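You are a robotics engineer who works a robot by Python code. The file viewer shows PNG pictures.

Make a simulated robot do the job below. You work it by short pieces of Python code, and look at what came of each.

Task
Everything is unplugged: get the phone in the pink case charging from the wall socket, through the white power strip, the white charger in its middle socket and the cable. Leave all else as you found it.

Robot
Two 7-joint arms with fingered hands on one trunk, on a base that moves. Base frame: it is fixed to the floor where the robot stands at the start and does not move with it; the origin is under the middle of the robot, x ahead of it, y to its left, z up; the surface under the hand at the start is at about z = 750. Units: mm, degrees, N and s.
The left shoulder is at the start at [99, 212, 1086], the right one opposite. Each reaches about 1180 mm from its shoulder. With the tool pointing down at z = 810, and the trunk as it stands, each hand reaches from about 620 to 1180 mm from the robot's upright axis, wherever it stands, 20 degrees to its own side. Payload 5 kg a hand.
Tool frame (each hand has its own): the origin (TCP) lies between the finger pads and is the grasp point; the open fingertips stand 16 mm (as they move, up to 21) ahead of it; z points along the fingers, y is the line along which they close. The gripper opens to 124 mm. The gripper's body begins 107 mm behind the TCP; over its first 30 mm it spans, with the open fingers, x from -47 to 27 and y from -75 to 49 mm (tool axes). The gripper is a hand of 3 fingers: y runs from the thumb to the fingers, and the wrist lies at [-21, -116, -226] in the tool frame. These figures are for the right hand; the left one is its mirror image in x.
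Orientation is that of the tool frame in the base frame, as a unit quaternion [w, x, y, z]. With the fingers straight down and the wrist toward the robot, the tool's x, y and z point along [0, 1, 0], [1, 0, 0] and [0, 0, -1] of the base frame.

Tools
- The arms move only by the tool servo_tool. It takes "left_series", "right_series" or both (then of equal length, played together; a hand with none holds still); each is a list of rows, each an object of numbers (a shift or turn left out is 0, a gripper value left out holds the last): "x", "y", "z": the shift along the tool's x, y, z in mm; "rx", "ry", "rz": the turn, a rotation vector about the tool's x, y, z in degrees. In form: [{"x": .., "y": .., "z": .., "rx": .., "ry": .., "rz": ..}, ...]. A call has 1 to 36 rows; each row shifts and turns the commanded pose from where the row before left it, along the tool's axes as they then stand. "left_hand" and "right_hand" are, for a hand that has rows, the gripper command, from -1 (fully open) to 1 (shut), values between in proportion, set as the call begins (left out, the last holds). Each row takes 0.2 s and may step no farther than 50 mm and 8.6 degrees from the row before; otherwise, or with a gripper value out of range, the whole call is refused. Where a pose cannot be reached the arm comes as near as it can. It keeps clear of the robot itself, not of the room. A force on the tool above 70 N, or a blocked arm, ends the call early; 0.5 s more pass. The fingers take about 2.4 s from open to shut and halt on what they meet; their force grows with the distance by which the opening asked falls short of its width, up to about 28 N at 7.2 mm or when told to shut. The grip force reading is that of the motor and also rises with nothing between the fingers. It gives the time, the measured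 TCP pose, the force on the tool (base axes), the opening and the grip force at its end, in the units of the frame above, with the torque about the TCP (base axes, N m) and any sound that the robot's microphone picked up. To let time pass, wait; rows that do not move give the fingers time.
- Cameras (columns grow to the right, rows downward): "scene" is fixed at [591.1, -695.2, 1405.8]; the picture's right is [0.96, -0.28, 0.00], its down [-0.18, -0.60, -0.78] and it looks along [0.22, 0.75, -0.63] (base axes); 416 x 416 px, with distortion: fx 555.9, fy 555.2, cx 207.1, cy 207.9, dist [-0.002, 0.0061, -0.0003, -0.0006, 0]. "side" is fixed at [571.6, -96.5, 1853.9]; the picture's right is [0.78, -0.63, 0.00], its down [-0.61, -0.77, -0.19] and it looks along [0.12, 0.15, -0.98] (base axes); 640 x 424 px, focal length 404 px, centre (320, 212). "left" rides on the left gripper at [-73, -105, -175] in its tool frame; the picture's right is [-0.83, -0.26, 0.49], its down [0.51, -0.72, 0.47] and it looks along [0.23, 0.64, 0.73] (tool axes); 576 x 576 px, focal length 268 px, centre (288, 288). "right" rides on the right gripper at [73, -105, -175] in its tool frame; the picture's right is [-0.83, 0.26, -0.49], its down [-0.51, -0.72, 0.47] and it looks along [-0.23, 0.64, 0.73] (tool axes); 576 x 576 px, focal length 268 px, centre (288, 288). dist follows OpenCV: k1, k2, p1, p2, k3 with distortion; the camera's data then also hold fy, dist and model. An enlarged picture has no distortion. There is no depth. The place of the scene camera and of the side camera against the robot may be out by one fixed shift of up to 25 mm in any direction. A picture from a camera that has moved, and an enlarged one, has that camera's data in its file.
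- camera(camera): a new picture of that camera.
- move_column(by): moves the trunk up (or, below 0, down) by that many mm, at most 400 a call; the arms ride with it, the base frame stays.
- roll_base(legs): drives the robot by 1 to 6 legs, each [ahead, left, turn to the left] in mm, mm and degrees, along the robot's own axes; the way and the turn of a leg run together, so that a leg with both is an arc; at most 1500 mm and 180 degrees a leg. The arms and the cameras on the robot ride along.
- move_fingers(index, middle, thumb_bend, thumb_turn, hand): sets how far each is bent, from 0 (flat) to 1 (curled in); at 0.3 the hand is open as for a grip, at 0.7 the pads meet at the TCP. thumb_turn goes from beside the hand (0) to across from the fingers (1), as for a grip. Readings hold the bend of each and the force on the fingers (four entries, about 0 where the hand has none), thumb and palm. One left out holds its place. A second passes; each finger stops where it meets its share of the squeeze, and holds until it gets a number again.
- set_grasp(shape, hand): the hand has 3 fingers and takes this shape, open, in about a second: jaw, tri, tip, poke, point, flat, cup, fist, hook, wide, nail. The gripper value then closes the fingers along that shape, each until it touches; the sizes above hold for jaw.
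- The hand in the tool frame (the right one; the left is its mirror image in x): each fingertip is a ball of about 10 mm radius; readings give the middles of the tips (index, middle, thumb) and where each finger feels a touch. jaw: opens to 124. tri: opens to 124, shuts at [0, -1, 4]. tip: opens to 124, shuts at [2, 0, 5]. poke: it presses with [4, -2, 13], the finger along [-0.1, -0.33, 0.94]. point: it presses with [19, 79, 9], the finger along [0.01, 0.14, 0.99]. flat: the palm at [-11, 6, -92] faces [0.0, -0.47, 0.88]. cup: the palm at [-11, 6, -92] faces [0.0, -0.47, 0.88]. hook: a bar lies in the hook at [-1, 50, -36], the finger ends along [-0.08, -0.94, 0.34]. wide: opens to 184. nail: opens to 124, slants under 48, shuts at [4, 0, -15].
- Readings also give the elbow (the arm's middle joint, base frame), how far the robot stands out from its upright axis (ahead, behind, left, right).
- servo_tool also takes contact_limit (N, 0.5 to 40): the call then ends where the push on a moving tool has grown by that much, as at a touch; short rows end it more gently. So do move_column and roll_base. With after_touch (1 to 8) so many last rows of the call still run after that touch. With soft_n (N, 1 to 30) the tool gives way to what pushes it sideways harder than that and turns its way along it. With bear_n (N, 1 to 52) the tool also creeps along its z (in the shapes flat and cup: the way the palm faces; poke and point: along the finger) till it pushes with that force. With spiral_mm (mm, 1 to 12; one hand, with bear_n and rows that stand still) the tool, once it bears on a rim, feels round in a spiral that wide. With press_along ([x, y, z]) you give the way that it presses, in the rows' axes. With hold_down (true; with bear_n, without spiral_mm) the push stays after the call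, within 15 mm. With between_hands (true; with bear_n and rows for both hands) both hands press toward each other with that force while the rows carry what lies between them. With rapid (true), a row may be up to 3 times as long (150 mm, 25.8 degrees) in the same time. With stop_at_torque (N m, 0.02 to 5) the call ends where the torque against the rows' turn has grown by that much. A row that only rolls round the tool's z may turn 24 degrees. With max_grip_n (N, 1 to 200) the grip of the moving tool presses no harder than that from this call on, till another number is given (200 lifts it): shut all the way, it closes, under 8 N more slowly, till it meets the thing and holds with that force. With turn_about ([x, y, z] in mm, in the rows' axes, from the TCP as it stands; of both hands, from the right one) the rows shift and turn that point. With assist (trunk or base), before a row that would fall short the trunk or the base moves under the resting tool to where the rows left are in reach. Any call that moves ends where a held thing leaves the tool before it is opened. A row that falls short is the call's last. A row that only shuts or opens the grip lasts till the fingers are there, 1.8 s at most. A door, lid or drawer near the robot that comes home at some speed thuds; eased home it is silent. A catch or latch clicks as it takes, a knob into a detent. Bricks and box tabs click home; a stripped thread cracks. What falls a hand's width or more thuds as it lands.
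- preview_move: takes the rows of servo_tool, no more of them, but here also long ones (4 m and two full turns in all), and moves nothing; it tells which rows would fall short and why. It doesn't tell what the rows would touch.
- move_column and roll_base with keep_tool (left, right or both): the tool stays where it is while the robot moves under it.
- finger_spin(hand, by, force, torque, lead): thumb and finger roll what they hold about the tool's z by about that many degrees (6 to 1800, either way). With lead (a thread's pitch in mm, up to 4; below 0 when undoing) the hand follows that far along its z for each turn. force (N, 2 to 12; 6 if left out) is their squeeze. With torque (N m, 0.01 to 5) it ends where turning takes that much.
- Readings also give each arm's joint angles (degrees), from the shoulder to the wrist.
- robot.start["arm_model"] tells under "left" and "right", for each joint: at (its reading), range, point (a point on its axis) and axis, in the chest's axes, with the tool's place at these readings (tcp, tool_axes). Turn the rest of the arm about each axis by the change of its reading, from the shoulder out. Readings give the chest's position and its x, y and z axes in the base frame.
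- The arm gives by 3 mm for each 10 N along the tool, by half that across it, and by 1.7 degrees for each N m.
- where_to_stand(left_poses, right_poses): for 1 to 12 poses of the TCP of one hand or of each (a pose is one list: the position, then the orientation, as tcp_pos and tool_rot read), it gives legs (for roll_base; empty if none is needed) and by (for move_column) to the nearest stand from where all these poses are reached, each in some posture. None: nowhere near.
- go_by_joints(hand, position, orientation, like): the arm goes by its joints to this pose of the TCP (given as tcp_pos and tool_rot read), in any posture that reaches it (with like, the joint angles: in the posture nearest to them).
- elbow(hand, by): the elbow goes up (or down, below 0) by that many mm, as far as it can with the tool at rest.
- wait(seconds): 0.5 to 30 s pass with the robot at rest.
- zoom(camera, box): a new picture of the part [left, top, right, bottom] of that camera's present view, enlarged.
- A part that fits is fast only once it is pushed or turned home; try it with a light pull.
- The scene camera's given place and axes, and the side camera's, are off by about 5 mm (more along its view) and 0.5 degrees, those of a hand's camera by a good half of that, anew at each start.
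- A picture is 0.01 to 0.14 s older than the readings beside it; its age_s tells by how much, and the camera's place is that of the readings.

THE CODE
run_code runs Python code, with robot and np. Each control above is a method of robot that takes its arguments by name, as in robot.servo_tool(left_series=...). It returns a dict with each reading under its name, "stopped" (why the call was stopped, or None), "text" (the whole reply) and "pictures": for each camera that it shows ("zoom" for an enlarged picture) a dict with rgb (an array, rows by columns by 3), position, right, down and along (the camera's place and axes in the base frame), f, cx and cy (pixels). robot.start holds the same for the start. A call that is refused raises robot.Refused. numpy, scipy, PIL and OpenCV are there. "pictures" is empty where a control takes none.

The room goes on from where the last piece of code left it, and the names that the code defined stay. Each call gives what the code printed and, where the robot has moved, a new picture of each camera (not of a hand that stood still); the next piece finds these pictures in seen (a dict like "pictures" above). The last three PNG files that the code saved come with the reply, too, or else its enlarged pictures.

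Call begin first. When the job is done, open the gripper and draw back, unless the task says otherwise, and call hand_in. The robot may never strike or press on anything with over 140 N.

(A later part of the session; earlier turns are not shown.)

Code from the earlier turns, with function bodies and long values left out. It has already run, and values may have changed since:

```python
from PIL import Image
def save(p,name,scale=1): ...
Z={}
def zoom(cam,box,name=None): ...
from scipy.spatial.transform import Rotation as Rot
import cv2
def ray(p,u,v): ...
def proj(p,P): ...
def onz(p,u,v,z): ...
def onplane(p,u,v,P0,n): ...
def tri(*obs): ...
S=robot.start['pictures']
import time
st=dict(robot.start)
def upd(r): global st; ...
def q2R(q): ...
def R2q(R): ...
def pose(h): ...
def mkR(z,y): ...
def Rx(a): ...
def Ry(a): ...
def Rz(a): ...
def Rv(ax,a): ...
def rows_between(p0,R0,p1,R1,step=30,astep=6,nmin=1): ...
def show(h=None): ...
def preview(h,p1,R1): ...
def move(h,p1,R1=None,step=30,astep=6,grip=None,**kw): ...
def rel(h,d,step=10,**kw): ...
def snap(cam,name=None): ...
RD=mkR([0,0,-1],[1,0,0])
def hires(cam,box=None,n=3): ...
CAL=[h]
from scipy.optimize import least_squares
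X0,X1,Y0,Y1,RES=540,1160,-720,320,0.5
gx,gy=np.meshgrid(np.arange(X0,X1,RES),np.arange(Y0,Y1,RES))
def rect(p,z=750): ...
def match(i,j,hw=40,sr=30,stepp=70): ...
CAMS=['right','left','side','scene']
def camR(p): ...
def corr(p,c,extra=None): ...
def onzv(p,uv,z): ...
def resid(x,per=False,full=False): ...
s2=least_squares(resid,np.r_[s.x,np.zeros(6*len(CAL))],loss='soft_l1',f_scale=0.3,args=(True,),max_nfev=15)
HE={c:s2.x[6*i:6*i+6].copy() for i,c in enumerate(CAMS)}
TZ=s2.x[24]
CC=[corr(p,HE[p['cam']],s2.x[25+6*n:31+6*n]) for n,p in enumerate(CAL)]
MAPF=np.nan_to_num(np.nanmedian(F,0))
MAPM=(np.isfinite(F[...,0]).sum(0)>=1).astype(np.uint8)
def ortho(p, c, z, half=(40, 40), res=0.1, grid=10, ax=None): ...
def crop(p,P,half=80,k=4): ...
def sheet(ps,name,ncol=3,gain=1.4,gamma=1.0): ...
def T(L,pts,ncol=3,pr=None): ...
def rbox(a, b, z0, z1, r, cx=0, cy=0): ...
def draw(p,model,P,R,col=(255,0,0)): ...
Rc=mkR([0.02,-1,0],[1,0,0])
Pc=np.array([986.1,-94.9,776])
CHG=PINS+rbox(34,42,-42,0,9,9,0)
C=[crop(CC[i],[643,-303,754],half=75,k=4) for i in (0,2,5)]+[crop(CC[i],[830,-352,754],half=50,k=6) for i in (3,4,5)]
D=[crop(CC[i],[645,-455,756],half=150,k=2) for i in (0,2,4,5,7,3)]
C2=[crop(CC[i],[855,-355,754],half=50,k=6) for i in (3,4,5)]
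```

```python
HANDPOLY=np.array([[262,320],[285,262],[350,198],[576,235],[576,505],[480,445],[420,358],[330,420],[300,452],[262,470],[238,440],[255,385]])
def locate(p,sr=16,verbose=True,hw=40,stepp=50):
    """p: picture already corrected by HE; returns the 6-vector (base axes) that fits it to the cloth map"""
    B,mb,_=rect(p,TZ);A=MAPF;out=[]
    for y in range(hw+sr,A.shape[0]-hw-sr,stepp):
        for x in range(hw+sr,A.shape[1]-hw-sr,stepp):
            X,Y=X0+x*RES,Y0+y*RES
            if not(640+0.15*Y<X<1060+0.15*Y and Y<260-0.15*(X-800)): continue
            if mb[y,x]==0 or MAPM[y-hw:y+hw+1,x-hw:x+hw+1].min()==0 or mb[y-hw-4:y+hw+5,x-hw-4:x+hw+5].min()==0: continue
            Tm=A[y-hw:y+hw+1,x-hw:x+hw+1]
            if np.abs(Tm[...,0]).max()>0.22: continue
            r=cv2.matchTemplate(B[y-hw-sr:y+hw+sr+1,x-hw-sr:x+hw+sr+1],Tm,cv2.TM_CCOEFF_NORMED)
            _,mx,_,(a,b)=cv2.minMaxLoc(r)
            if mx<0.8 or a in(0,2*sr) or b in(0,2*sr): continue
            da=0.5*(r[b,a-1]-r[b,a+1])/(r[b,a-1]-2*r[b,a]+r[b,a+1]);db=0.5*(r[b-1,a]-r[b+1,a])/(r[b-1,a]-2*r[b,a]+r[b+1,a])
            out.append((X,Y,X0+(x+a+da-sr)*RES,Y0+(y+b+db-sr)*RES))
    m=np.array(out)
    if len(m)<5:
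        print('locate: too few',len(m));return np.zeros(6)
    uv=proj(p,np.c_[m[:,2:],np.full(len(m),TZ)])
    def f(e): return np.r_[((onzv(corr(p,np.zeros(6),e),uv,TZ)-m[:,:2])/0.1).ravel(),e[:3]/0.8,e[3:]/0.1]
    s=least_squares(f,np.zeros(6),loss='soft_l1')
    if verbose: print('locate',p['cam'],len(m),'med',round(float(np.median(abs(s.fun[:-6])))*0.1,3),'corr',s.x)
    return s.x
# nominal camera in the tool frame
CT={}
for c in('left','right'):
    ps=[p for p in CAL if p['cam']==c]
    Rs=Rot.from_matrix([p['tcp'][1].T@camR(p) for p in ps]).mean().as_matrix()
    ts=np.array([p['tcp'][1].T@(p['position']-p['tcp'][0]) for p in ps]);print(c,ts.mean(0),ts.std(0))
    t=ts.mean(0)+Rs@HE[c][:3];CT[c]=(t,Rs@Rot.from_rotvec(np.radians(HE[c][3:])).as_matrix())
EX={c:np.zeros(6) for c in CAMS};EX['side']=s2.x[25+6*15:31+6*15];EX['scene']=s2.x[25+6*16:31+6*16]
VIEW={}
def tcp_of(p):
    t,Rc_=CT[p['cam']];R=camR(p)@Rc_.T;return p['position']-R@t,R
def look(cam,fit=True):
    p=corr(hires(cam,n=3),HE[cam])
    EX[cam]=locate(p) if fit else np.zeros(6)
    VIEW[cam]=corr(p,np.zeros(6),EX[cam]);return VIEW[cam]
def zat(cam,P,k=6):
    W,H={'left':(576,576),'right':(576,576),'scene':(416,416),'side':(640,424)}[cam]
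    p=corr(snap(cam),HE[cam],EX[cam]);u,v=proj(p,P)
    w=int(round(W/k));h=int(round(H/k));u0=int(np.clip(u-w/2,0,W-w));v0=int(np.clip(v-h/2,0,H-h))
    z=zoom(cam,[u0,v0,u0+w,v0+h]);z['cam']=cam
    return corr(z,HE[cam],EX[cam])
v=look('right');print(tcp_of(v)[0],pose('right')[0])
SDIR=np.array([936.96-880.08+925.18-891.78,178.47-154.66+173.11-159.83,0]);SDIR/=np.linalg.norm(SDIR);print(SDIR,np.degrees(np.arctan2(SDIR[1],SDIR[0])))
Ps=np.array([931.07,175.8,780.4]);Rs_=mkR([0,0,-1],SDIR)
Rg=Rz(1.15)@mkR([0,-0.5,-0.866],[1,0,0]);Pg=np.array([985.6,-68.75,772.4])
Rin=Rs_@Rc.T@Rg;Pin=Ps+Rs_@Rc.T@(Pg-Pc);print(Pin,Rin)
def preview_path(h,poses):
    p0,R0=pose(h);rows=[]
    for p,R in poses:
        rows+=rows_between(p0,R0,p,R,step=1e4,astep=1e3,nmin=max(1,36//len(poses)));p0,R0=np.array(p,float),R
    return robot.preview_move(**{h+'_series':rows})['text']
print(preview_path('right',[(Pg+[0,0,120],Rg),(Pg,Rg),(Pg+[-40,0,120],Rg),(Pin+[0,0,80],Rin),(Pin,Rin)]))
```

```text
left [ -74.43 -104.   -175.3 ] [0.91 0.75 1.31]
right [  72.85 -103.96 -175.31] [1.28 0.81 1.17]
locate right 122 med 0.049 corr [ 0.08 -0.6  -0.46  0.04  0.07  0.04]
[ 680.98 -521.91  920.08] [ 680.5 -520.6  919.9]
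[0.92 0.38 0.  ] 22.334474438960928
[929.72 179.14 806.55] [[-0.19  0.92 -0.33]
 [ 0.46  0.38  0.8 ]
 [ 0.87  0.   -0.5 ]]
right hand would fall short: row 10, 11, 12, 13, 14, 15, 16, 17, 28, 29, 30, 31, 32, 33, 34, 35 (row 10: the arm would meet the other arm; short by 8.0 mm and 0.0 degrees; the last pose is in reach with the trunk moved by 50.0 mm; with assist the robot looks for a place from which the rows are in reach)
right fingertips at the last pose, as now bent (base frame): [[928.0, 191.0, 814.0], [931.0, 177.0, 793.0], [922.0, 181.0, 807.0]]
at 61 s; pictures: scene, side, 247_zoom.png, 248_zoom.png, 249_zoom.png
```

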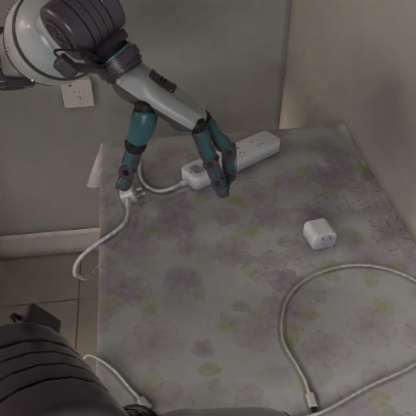

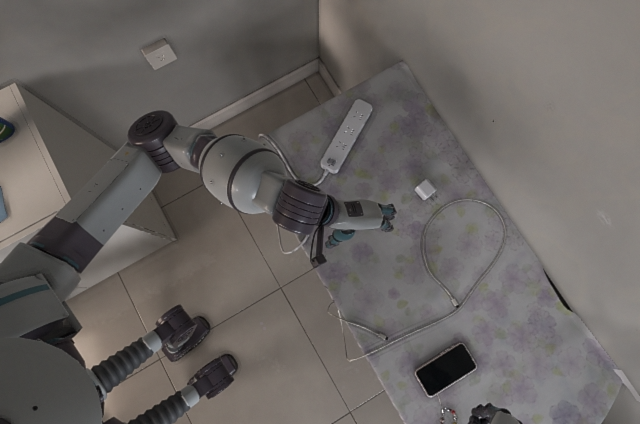

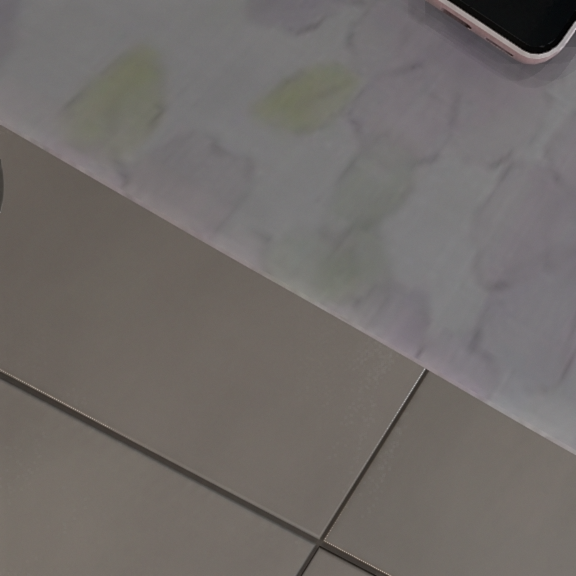

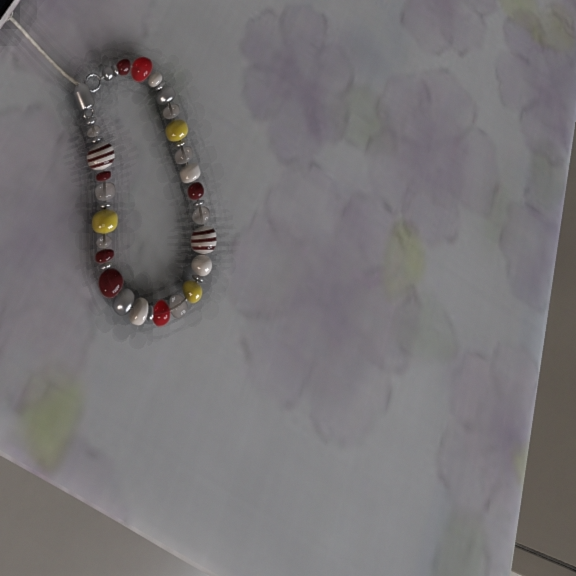

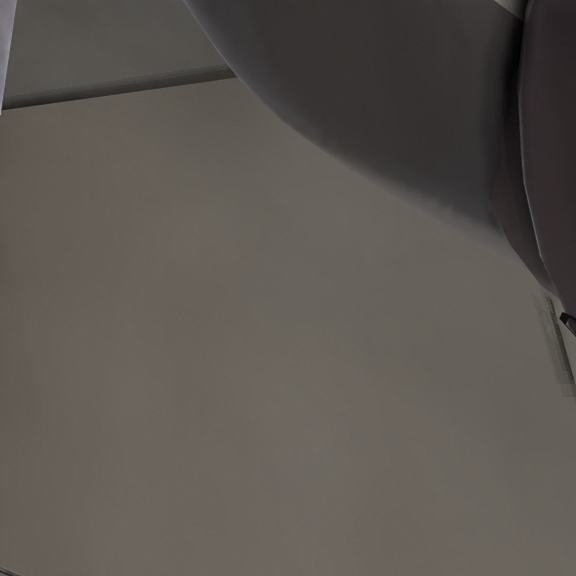

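```python
for c,s_ in(('right',1),('left',-1)):
    Rs=CT[c][1]@Rot.from_rotvec(np.radians(HE[c][3:])).as_matrix().T
    CT[c]=(np.array([73*s_,-104.5,-175.2])+Rs@HE[c][:3],CT[c][1])
def cam_at(h,p,R):
    t,Rc_=CT[h];M=R@Rc_
    return dict(position=np.array(p)+R@t,right=M[:,0],down=M[:,1],along=M[:,2],f=267.5,cx=288,cy=288,cam=h)
def blank(name='z.png'): pass
Robs=Rz(-20)@Ry(-40)@RD;Pobs=np.array([910,360,840.])
c=cam_at('left',Pobs,Robs);print(c['position'],proj(c,Ps),proj(c,Pc))
print(preview_path('left',[([820,250,930],Rz(-20)@Ry(-20)@RD),(Pobs,Robs)]))
move('left',[820,250,930],Rz(-20)@Ry(-20)@RD);move('left',Pobs,Robs);show('left')
print(preview_path('right',[(Pg+[0,0,120],Rg),(Pg,Rg),(Pg+[-40,0,120],Rg),(Pin+[0,0,80],Rin),(Pin,Rin)]))
```

```text
[702.93 356.22 905.69] [470.12 275.76] [592.79 160.83]
every row is in reach
left fingertips at the last pose, as now bent (base frame): [[959.0, 333.0, 884.0], [969.0, 356.0, 884.0], [858.0, 380.0, 795.0]]
MISS left 4.2 0.5
left p [910.1 362.2 838.6] z [ 0.6  -0.23 -0.77] y [ 0.72 -0.26  0.64] F [0.2, -0.5, 0.4] M [0.01, -0.02, -0.01] w 123.5 g 0.0 
   j [77.9, 61.7, -43.7, 96.6, 52.9, -17.7, 17.3] el [284.7, 620.8, 918.8] ff [0.0, 0.1, 0.1, 0.1, 0.1, 0.0]
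every row is in reach
right fingertips at the last pose, as now bent (base frame): [[930.0, 191.0, 812.0], [931.0, 177.0, 793.0], [922.0, 180.0, 806.0]]
at 65 s; pictures: scene, left, side
```

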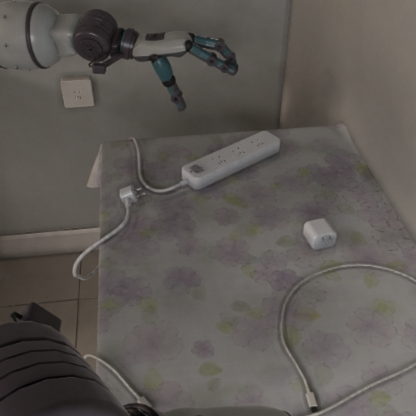

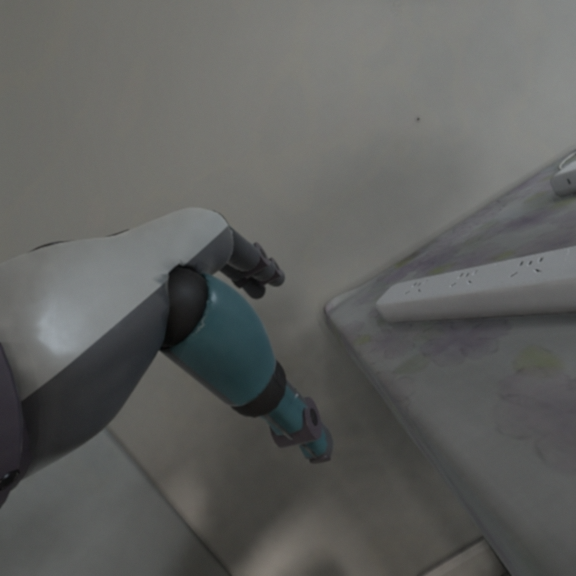

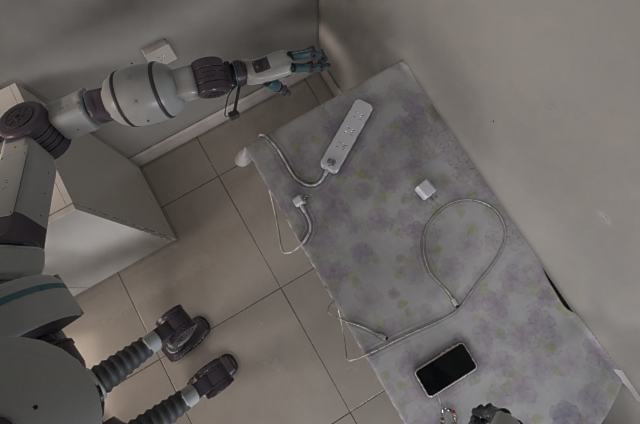

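```python
def cz(name,cam): return corr(Z[name],HE[cam],EX[cam] if cam in('side','scene') else None)
sd=corr(S['side'],HE['side'],EX['side'])
print('wall',tri((cz('l_wall','left'),322,490),(cz('s_wall','scene'),196,219),(cz('t_wall','side'),304,241)))
for uv in [(423/2.4,575/2.4),(765/2.4,170/2.4),(175/2.4,713/2.4),(500/2.4,315/2.4)]: print('floor',onz(sd,*uv,0))
for zt in (750,780,800,820,850):
    print(zt,[onz(sd,u/2.4,v/2.4,zt) for u,v in [(40,200),(170,480),(20,310),(10,490)]])
upd(robot.set_grasp(shape='tri',hand='right'))
move('right',[850,-250,930],Rx(-15)@RD,grip=-0.15)
move('right',Pg-Rg[:,2]*70,Rg);show('right')
v=look('right');print(tcp_of(v)[0],pose('right')[0],Pg-Rg[:,2]*70,st['right_fingertips'])
a=zat('right',Pc+Rc@[9,0,-21],k=4)
sheet([draw(a,CHG,Pc,Rc),zat('scene',Pc,k=3)],'a.png')
```

```text
wall (array([652.8 , 814.18, 622.18]), array([1.53, 0.97, 0.59]))
floor [215.2  488.55   0.  ]
floor [1256.53  742.01    0.  ]
floor [-294.57  564.58    0.  ]
floor [638.6  826.55   0.  ]
750 [array([264.28, 923.32, 750.  ]), array([201.53, 521.07, 750.  ]), array([171.91, 813.14, 750.  ]), array([ 50.23, 626.93, 750.  ])]
780 [array([273.21, 895.09, 780.  ]), array([212.18, 503.84, 780.  ]), array([183.37, 787.92, 780.  ]), array([ 65.03, 606.81, 780.  ])]
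800 [array([279.17, 876.26, 800.  ]), array([219.28, 492.36, 800.  ]), array([191.01, 771.1 , 800.  ]), array([ 74.89, 593.39, 800.  ])]
820 [array([285.12, 857.44, 820.  ]), array([226.38, 480.88, 820.  ]), array([198.66, 754.29, 820.  ]), array([ 84.75, 579.98, 820.  ])]
850 [array([294.06, 829.2 , 850.  ]), array([237.03, 463.66, 850.  ]), array([210.12, 729.07, 850.  ]), array([ 99.55, 559.86, 850.  ])]
MISS right 4.2 0.4
MISS right 3.8 0.2
right p [981.8 -35.4 831.6] z [ 0.01 -0.5  -0.87] y [ 1.    0.02 -0.  ] F [-0.1, -0.3, 0.6] M [0.06, 0.01, 0.02] w 71.2 g 0.2 
   j [107.5, 8.2, -62.0, 65.1, 16.4, -93.3, 30.2] el [556.9, -250.7, 950.4] ff [0.1, 0.1, 0.0, 0.0, 0.0, 0.1]
locate right 56 med 0.027 corr [ 0.43  0.38 -0.6  -0.04  0.09  0.01]
[982.63 -36.03 832.13] [981.8 -35.4 831.6] [984.9  -33.76 833.02] [[13.0, 45.3, 4.4], [-12.0, 44.4, 5.0], [0.2, -45.7, 4.3]]
at 72 s; pictures: scene, right, side, a.png
```

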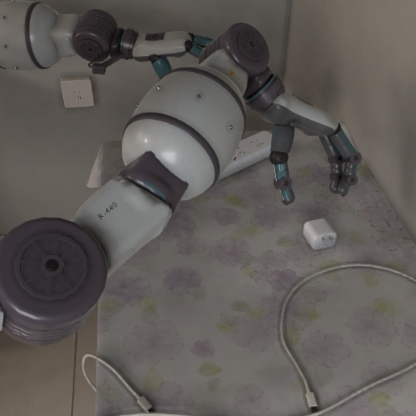

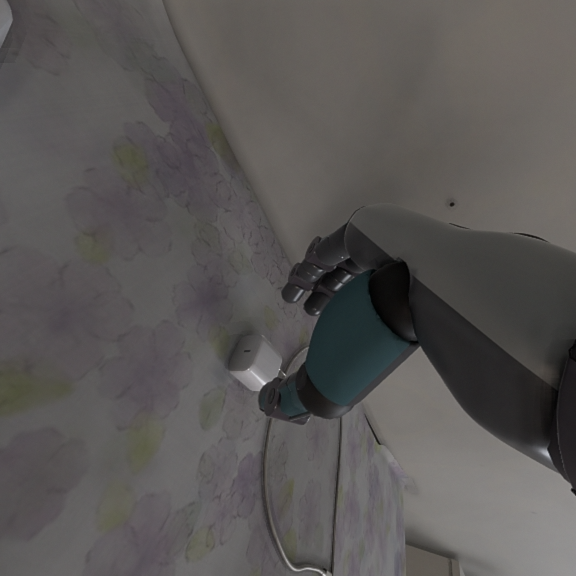

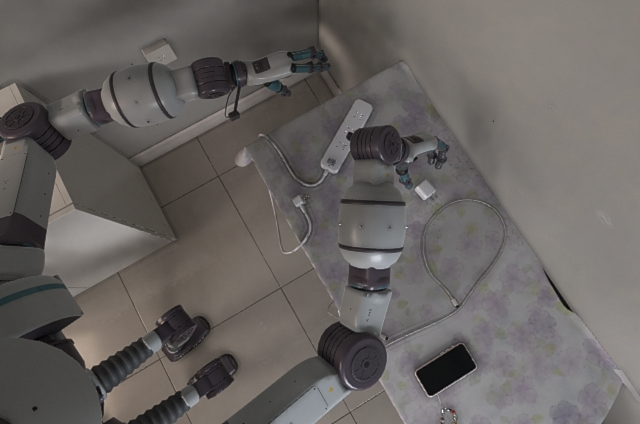

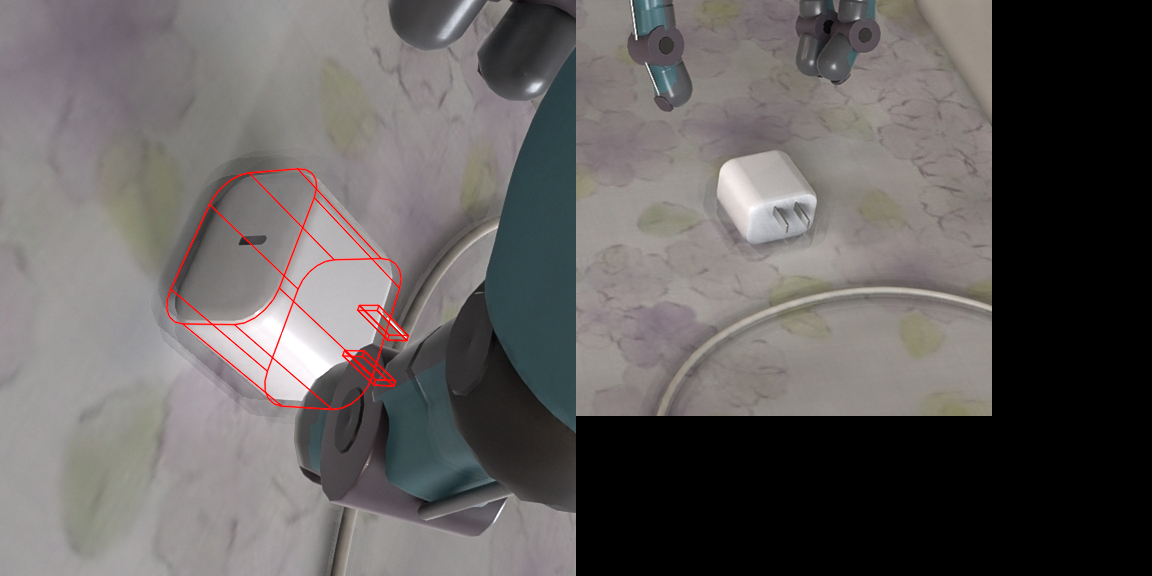

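```python
def cp(h):
    p=corr(snap(h),HE[h]);return tcp_of(p)[0]
upd(robot.wait(seconds=1));p0=pose('right')[0];c0=cp('right');print(p0,c0)
acc=np.zeros(3)
for d in [(1,0,0),(1,0,0),(-1,0,0),(-1,0,0),(0,1,0),(0,1,0),(0,-1,0),(0,-1,0),(0,0,1),(0,0,1),(0,0,-1),(0,0,-1),(10,10,10),(-10,-10,-10)]:
    acc+=d;rel('right',d,step=20);print(acc,pose('right')[0]-p0,cp('right')-c0,st['clock'])
upd(robot.wait(seconds=1));print(pose('right')[0]-p0,cp('right')-c0)
```

```text
Traceback (most recent call last):
  File "code21", line 4, in <module>
    upd(robot.wait(seconds=1));p0=pose('right')[0];c0=cp('right');print(p0,c0)
                                                      ~~^^^^^^^^^
  File "code21", line 3, in cp
    p=corr(snap(h),HE[h]);return tcp_of(p)[0]
                                 ~~~~~~^^^
  File "code18", line 36, in tcp_of
    t,Rc_=CT[p['cam']];R=camR(p)@Rc_.T;return p['position']-R@t,R
             ~^^^^^^^
KeyError: 'cam'
at 73 s; pictures: scene, side
```

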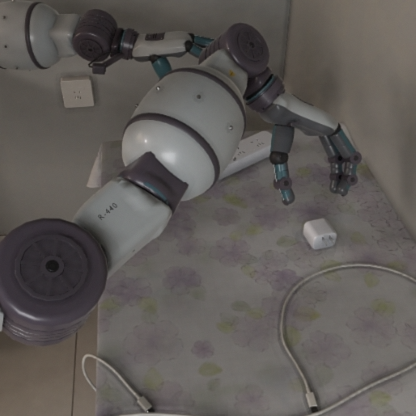

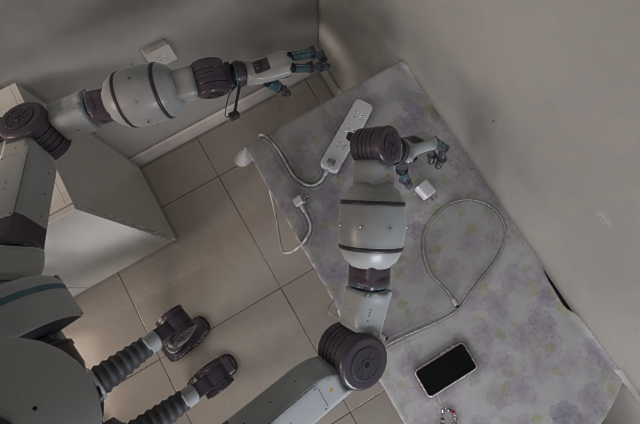

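```python
def snap(cam,name=None):
    r=robot.camera(camera=cam); p=r['pictures'][cam];p['cam']=cam
    if cam in('left','right'): p['tcp']=pose(cam)
    if name: Z[name]=p
    return p
p0=pose('right')[0];c0=cp('right');print(p0,c0)
acc=np.zeros(3)
for d in [(1,0,0),(1,0,0),(-1,0,0),(-1,0,0),(0,1,0),(0,1,0),(0,-1,0),(0,-1,0),(0,0,1),(0,0,1),(0,0,-1),(0,0,-1),(10,10,10),(-10,-10,-10)]:
    acc+=d;rel('right',d,step=20);print(acc,pose('right')[0]-p0,cp('right')-c0,st['clock'])
upd(robot.wait(seconds=1));print(pose('right')[0]-p0,cp('right')-c0)
```

```text
[981.2 -35.8 831.9] [982.53 -35.58 832.62]
[1. 0. 0.] [ 2.6 -0.2  0.9] [ 2.44 -0.51 -1.35] 73.8
[2. 0. 0.] [ 3.  -0.5  1.2] [2.11 0.31 0.64] 74.4
[1. 0. 0.] [ 3.  -0.5  1.2] [2.19 0.2  0.55] 74.6
[0. 0. 0.] [ 1.9 -0.9  0.7] [-0.88 -1.56 -0.17] 75.2
[0. 1. 0.] [0.8 1.6 1.4] [0.65 2.06 0.89] 75.6
[0. 2. 0.] [0.7 1.4 1.3] [0.64 1.74 0.8 ] 75.9
[0. 1. 0.] [0.7 1.4 1.2] [0.64 1.74 0.79] 76.2
[0. 0. 0.] [-0.4 -0.3  1.2] [-0.97 -1.42  0.56] 76.8
[0. 0. 1.] [1.4 0.3 2.8] [-1.03  0.66  1.12] 77.4
[0. 0. 2.] [ 0.6 -0.8  3.2] [ 0.43 -1.1   2.08] 78.0
[0. 0. 1.] [ 1.3 -0.2  2.7] [0.11 0.13 1.76] 78.4
[0. 0. 0.] [0.9 0.  1.8] [-0.08 -1.22 -0.  ] 78.9
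[10. 10. 10.] [11.1 11.2 12.5] [ 9.71 10.14  9.96] 80.0
[0. 0. 0.] [0.5 0.6 1.9] [ 0.03 -0.53  0.86] 80.7
[0.4 0.6 1.5] [-1.31  0.95  1.16]
at 82 s; pictures: scene, side
```

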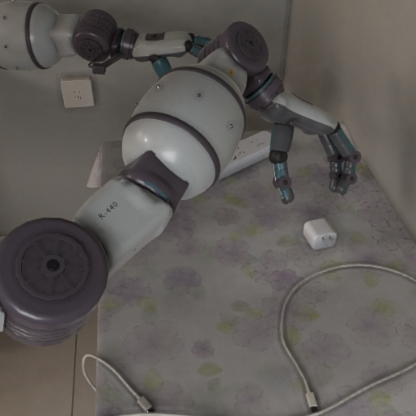

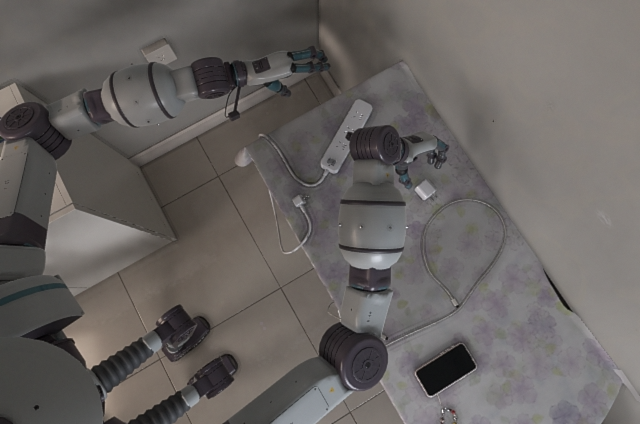

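```python
def rect_roi(p,z,roi):
    y0,y1,x0,x1=roi
    GX,GY=gx[y0:y1,x0:x1],gy[y0:y1,x0:x1]
    R=camR(p);K=np.array([[p['f'],0,p['cx']-0.5],[0,p['f'],p['cy']-0.5],[0,0,1]])
    o=np.array([GX[0,0],GY[0,0],z])-p['position']
    H=K@R.T@np.column_stack([[RES,0,0],[0,RES,0],o])
    sz=(x1-x0,y1-y0)
    g=np.asarray(p['rgb']).astype(np.float32)
    im=cv2.warpPerspective(g,H,sz,flags=cv2.INTER_LINEAR|cv2.WARP_INVERSE_MAP)
    m=np.ones(g.shape[:2],np.uint8)
    if p['cam'] in('left','right'):
        poly=HANDPOLY.astype(float).copy()
        if p['cam']=='left': poly[:,0]=576-poly[:,0]
        poly=(poly-288)*p['f']/267.5+[p['cx'],p['cy']]
        cv2.fillPoly(m,[poly.astype(np.int32)],0);m=cv2.erode(m,np.ones((15,15),np.uint8))
    mm=cv2.warpPerspective(m,H,sz,flags=cv2.INTER_NEAREST|cv2.WARP_INVERSE_MAP)
    dx,dy,dz=GX-p['position'][0],GY-p['position'][1],z-p['position'][2]
    mm=mm*((dx*R[0,2]+dy*R[1,2]+dz*R[2,2])>30)
    if p['cam'] in('left','right'): mm=mm*(dx*dx+dy*dy<(2.6*dz)**2)
    l=np.log(im[...,1]+5)
    f=cv2.GaussianBlur(l,(0,0),1.5)-cv2.GaussianBlur(l,(0,0),8)
    c=np.log(im[...,2]+5)-l; c=cv2.GaussianBlur(c,(0,0),1.5)-cv2.GaussianBlur(c,(0,0),12)
    return np.dstack([f,c]).astype(np.float32),mm.astype(np.uint8),im
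def rect(p,z=750): return rect_roi(p,z,(0,gx.shape[0],0,gx.shape[1]))
def look(cam,fit=True,n=2,box=None,verbose=True):
    p=corr(hires(cam,box,n=n),HE[cam])
    EX[cam]=locate(p,verbose=verbose) if fit else np.zeros(6)
    VIEW[cam]=corr(p,np.zeros(6),EX[cam]);return VIEW[cam]
def true(h,**k): return tcp_of(look(h,**k))
t=time.time();t0=true('right')[0];print(time.time()-t,t0,true('right')[0]-t0)
acc=np.zeros(3)
for d in [(.5,0,0),(.5,0,0),(1,0,0),(-1,0,0),(-1,0,0),(0,.5,0),(0,.5,0),(0,1,0),(0,-1,0),(0,-1,0),(0,0,1),(0,0,-1),(0,0,10),(0,0,-10)]:
    acc+=d;rel('right',d,step=20);upd(robot.wait(seconds=0.5));print(acc,true('right',verbose=False)[0]-t0,pose('right')[0]-t0)
save(VIEW['right'],'a.png',0.5)
```

```text
locate right 66 med 0.03 corr [ 0.67 -0.12  0.08  0.03  0.   -0.05]
locate right 69 med 0.028 corr [ 0.64 -0.12  0.08  0.03 -0.01 -0.04]
4.898089647293091 [981.77 -34.77 833.77] [-0.01  0.01  0.01]
[0.5 0.  0. ] [ 0.97 -0.19  0.07] [ 1.73 -0.23 -1.07]
[1. 0. 0.] [ 1.92 -0.41  0.07] [ 0.73 -0.13  0.53]
[2. 0. 0.] [ 1.88 -0.48  0.02] [ 0.63 -0.23  0.43]
[1. 0. 0.] [ 0.83 -0.21  0.06] [ 0.53  0.57 -0.17]
[0. 0. 0.] [-0.01 -0.11 -0.11] [ 1.13  0.17 -0.27]
[0.  0.5 0. ] [ 0.95 -0.29 -0.02] [1.53 0.17 0.43]
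[0. 1. 0.] [ 0.92 -0.36 -0.11] [1.53 0.07 0.33]
[0. 2. 0.] [ 0.47  1.22 -0.46] [0.03 0.37 0.13]
[0. 1. 0.] [ 1.17 -0.08 -0.45] [ 1.43 -1.23 -0.17]
[0. 0. 0.] [ 0.89 -1.07 -0.54] [ 1.43 -0.13 -0.47]
[0. 0. 1.] [ 0.91 -0.98 -0.47] [ 1.43 -0.03 -0.47]
[0. 0. 0.] [ 0.89 -0.99 -0.48] [ 1.43 -0.03 -0.47]
[ 0.  0. 10.] [ 0.86 -1.21  8.24] [ 1.33 -2.23  8.03]
[0. 0. 0.] [ 2.02 -0.35 -1.28] [ 2.03 -0.23 -0.87]
at 95 s; pictures: scene, side, a.png
```

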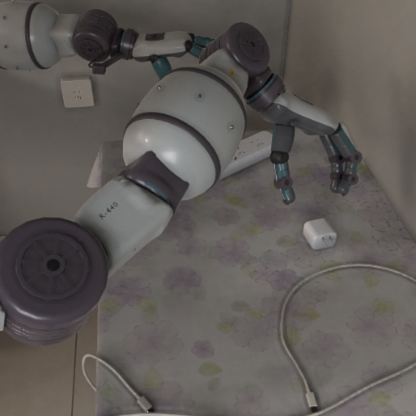

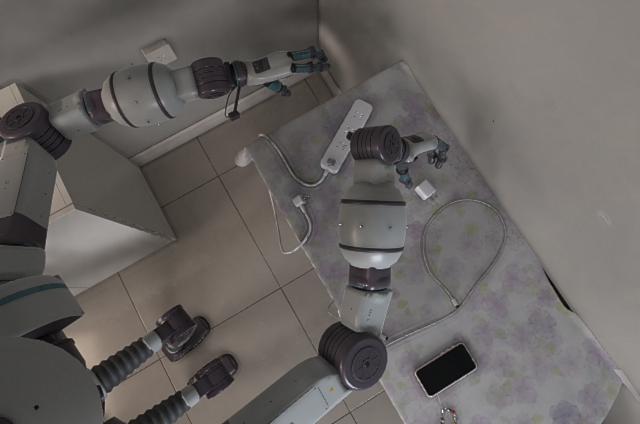

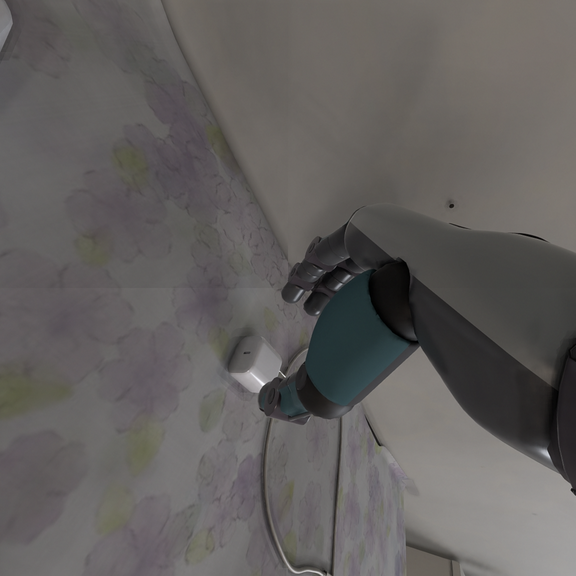

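```python
def angle(Ra,Rb): return float(np.degrees(np.linalg.norm(Rot.from_matrix(Ra.T@Rb).as_rotvec())))
def step_from(h,p0,R0,p1,R1,step=10,astep=4,grip=None,**kw):
    rows=rows_between(p0,R0,p1,R1,step,astep)
    assert len(rows)<=36
    a={h+'_series':rows}
    if grip is not None: a[h+'_hand']=grip
    r=upd(robot.servo_tool(**a,**kw))
    if r['stopped']: print('STOPPED',r['stopped'])
    return r
def goto_true(h,p1,R1,tol=0.8,atol=0.5,it=4,gain=1.0,**kw):
    p1=np.array(p1,float)
    for i in range(it+1):
        p,R=true(h,verbose=False)
        e=p1-p;print(' ',h,'err',e,round(angle(R,R1),2))
        if (np.linalg.norm(e)<tol and angle(R,R1)<atol) or i==it: break
        g=gain if np.linalg.norm(e)<3 else 1
        r=step_from(h,p,R,p+g*e,R1,**kw)
        if r['stopped']: break
    return p,R
goto_true('right',Pg-Rg[:,2]*20,Rg,tol=1.2,it=2)
goto_true('right',Pg,Rg,tol=1.0,it=3,contact_limit=5)
show('right');print(st['right_fingertips'])
a=zat('right',Pc+Rc@[9,0,-21],k=4)
sheet([draw(a,CHG,Pc,Rc),zat('scene',Pc,k=4)],'a.png')
```

```text
right err [  1.6  -23.63 -42.78] 0.2
  right err [1.83 1.22 0.19] 0.2
  right err [ 0.03 -0.82 -0.25] 0.22
  right err [  0.23 -10.82 -17.57] 0.22
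  right err [-0.3   0.17 -0.67] 0.45
right p [985.7 -69.9 773.2] z [ 0.01 -0.49 -0.87] y [1.   0.02 0.  ] F [0.2, -0.2, -0.1] M [-0.01, -0.01, -0.01] w 71.2 g 0.1 
   j [103.9, 11.5, -62.9, 66.1, 15.8, -88.8, 31.7] el [545.2, -274.4, 921.7] ff [0.5, 0.1, 0.0, 0.1, 0.0, 0.0]
[[13.0, 45.3, 4.4], [-12.0, 44.4, 5.0], [0.2, -45.7, 4.3]]
at 99 s; pictures: scene, right, side, a.png
```

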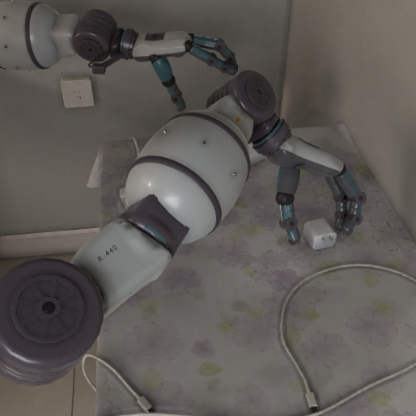

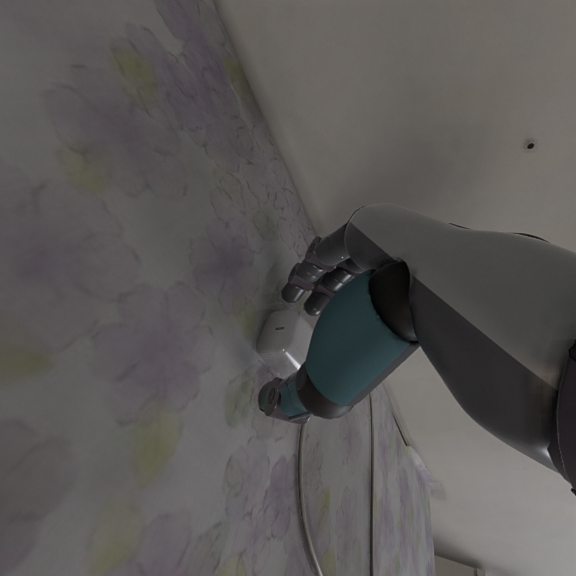

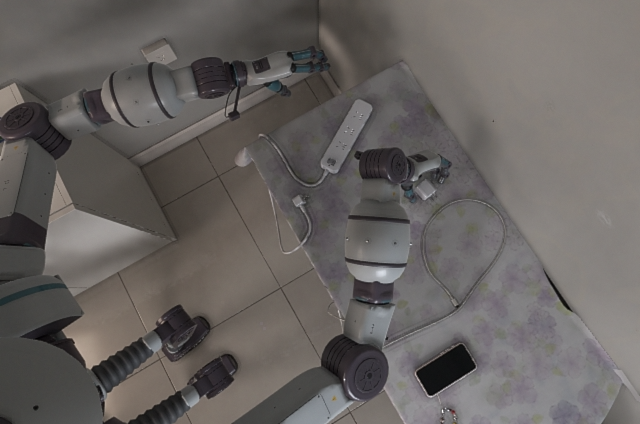

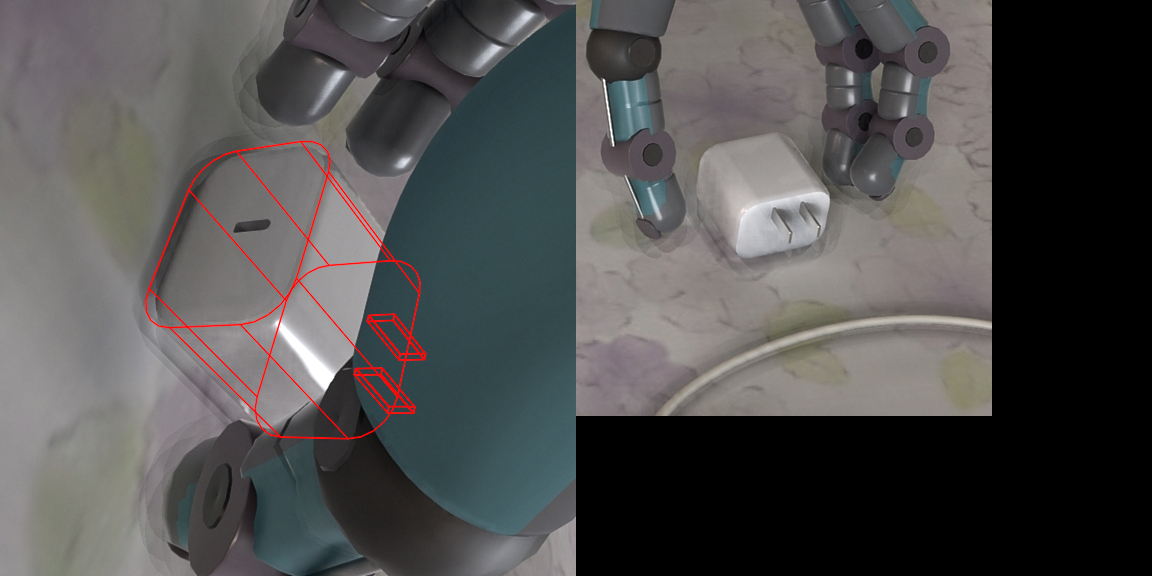

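```python
Z['chg_before']=a
upd(robot.servo_tool(right_series=[{}],right_hand=0.25))
upd(robot.servo_tool(right_series=[{}],right_hand=1,max_grip_n=200));upd(robot.wait(seconds=0.5))
show('right');print(st['right_fingertips'])
look('right');a1=zat('right',Pc+Rc@[9,0,-21],k=4)
rel('right',[0,0,40],step=8);show('right');print(st['right_fingertips'])
p,R=true('right')
Pnow=p+R@Rg.T@(Pc-Pg);Rnow=R@Rg.T@Rc
a2=zat('right',Pnow+Rnow@[9,0,-21],k=4);a3=zat('scene',Pnow,k=6)
sheet([draw(a1,CHG,Pc,Rc),draw(a2,CHG,Pnow,Rnow),draw(a3,CHG,Pnow,Rnow)],'a.png')
```

```text
right p [985.9 -69.3 773.2] z [ 0.01 -0.49 -0.87] y [1.   0.02 0.  ] F [0.8, 0.2, 0.5] M [-0.02, -0.02, 0.01] w 35.7 g 27.5 
   j [103.8, 11.6, -62.9, 66.2, 15.9, -88.9, 31.7] el [546.3, -276.9, 918.1] ff [12.8, 13.0, 0.0, 0.0, 25.7, 0.0]
[[12.0, 28.5, 4.8], [-11.9, 27.7, 5.0], [0.3, -29.7, 3.0]]
locate right 41 med 0.028 corr [-0.7  -0.33 -0.44 -0.07  0.03 -0.01]
right p [985.6 -68.5 813. ] z [ 0.01 -0.49 -0.87] y [1.   0.02 0.  ] F [0.2, 0.3, 0.2] M [0.03, 0.0, 0.01] w 35.3 g 27.7 
   j [105.8, 11.5, -61.4, 67.1, 16.7, -91.3, 29.9] el [551.7, -275.9, 937.8] ff [13.2, 13.8, 0.1, 0.0, 27.1, 0.0]
[[12.0, 28.5, 4.8], [-11.9, 27.7, 5.0], [0.0, -30.0, 3.0]]
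locate right 55 med 0.028 corr [ 0.34  1.15 -0.36 -0.01 -0.   -0.05]
at 103 s; pictures: scene, right, side, a.png
```

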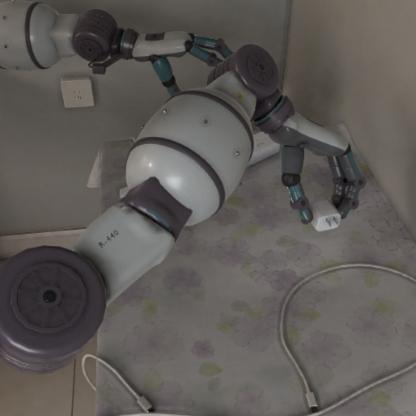

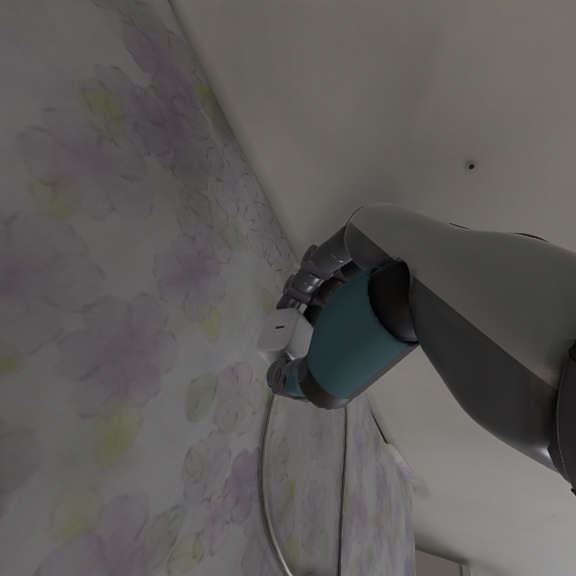

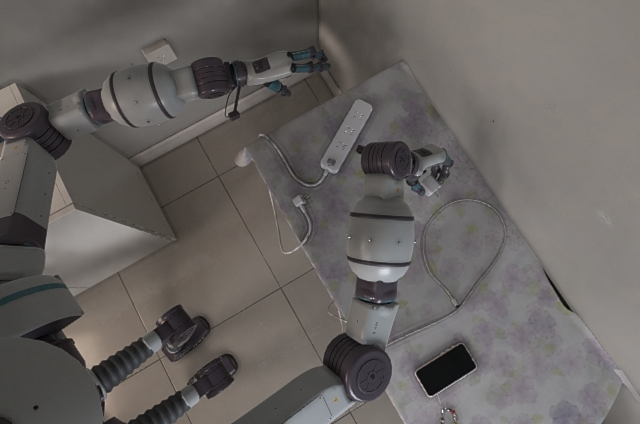

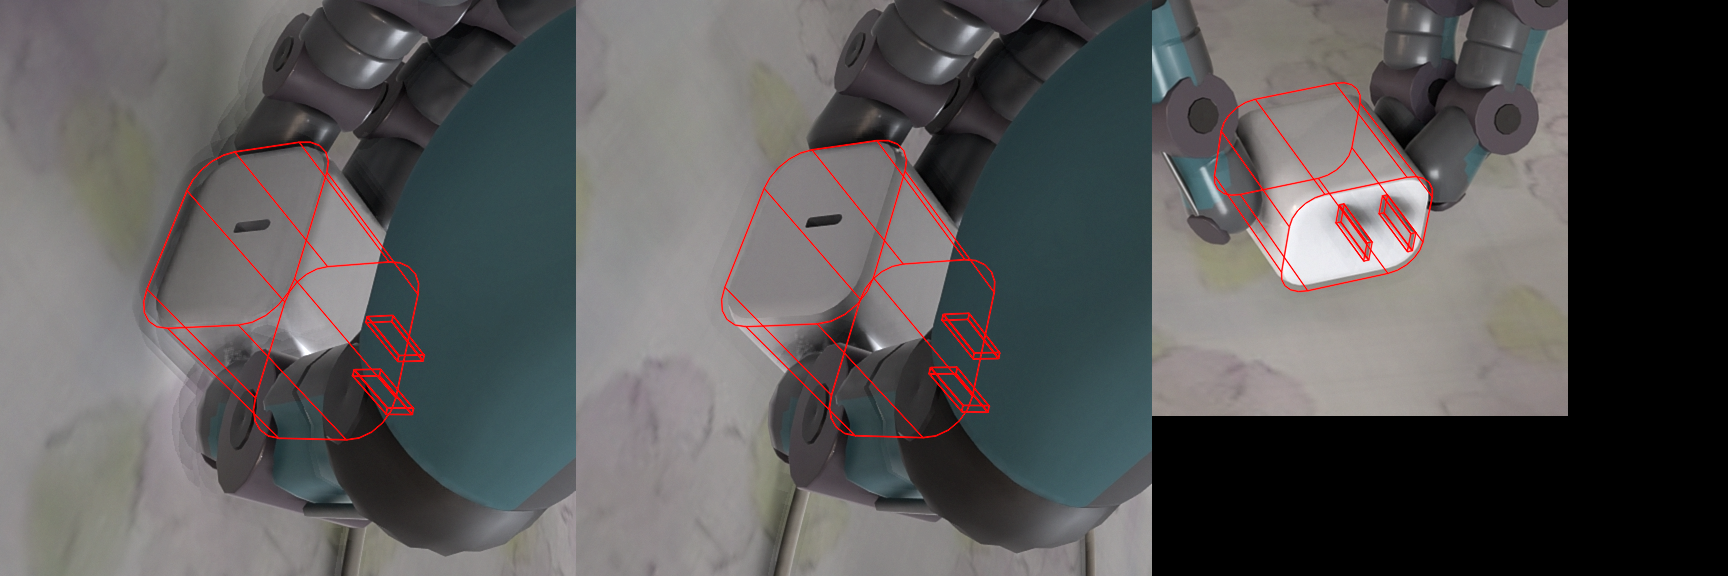

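```python
G_p=Rg.T@(Pc-Pg);G_R=Rg.T@Rc
move('right',[940,-20,900],Rg)
move('right',Pin+[0,0,70],Rin,step=25,astep=5);show('right')
p,R=goto_true('right',Pin+[0,0,30],Rin,tol=1.0,it=3)
Pnow=p+R@G_p;Rnow=R@G_R
look('left')
SLOTS=[np.array([[-3.6,y-1,0],[3.6,y-1,0],[3.6,y+1,0],[-3.6,y+1,0],[-3.6,y-1,0]]) for y in(-6.35,6.35)]
a1=zat('left',Ps+[0,0,18],k=6);a2=zat('right',Pnow+[0,0,10],k=3);a3=zat('side',Pnow,k=6)
sheet([draw(draw(a,CHG,Pnow,Rnow),SLOTS,Ps,Rs_,(0,255,0)) for a in(a1,a2,a3)]+[a1,a2,a3],'a.png');show('right')
```

```text
right p [928.9 179.9 874.7] z [-0.32  0.8  -0.5 ] y [ 0.93  0.37 -0.  ] F [-0.3, 0.1, -0.2] M [0.01, -0.01, -0.01] w 35.3 g 27.6 
   j [89.3, -1.4, -20.0, 62.8, 66.0, -68.3, 21.1] el [500.5, -186.5, 824.5] ff [13.0, 14.0, 0.0, 0.0, 26.9, 0.1]
  right err [  0.45   0.85 -38.99] 0.7
  right err [ 0.6  -0.84 -0.12] 0.14
  right err [-0.72  0.21  0.68] 0.14
  right err [ 0.05 -0.29 -0.34] 0.46
locate: too few 2
right p [929.8 182.5 836.4] z [-0.34  0.8  -0.5 ] y [ 0.92  0.39 -0.  ] F [-1.1, -0.7, -0.8] M [0.0, -0.02, 0.01] w 34.4 g 27.6 
   j [87.8, -1.9, -19.6, 59.8, 67.5, -67.0, 16.2] el [493.9, -186.7, 814.4] ff [13.4, 12.2, 0.0, 0.0, 25.9, 0.0]
at 111 s; pictures: scene, right, side, a.png
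```

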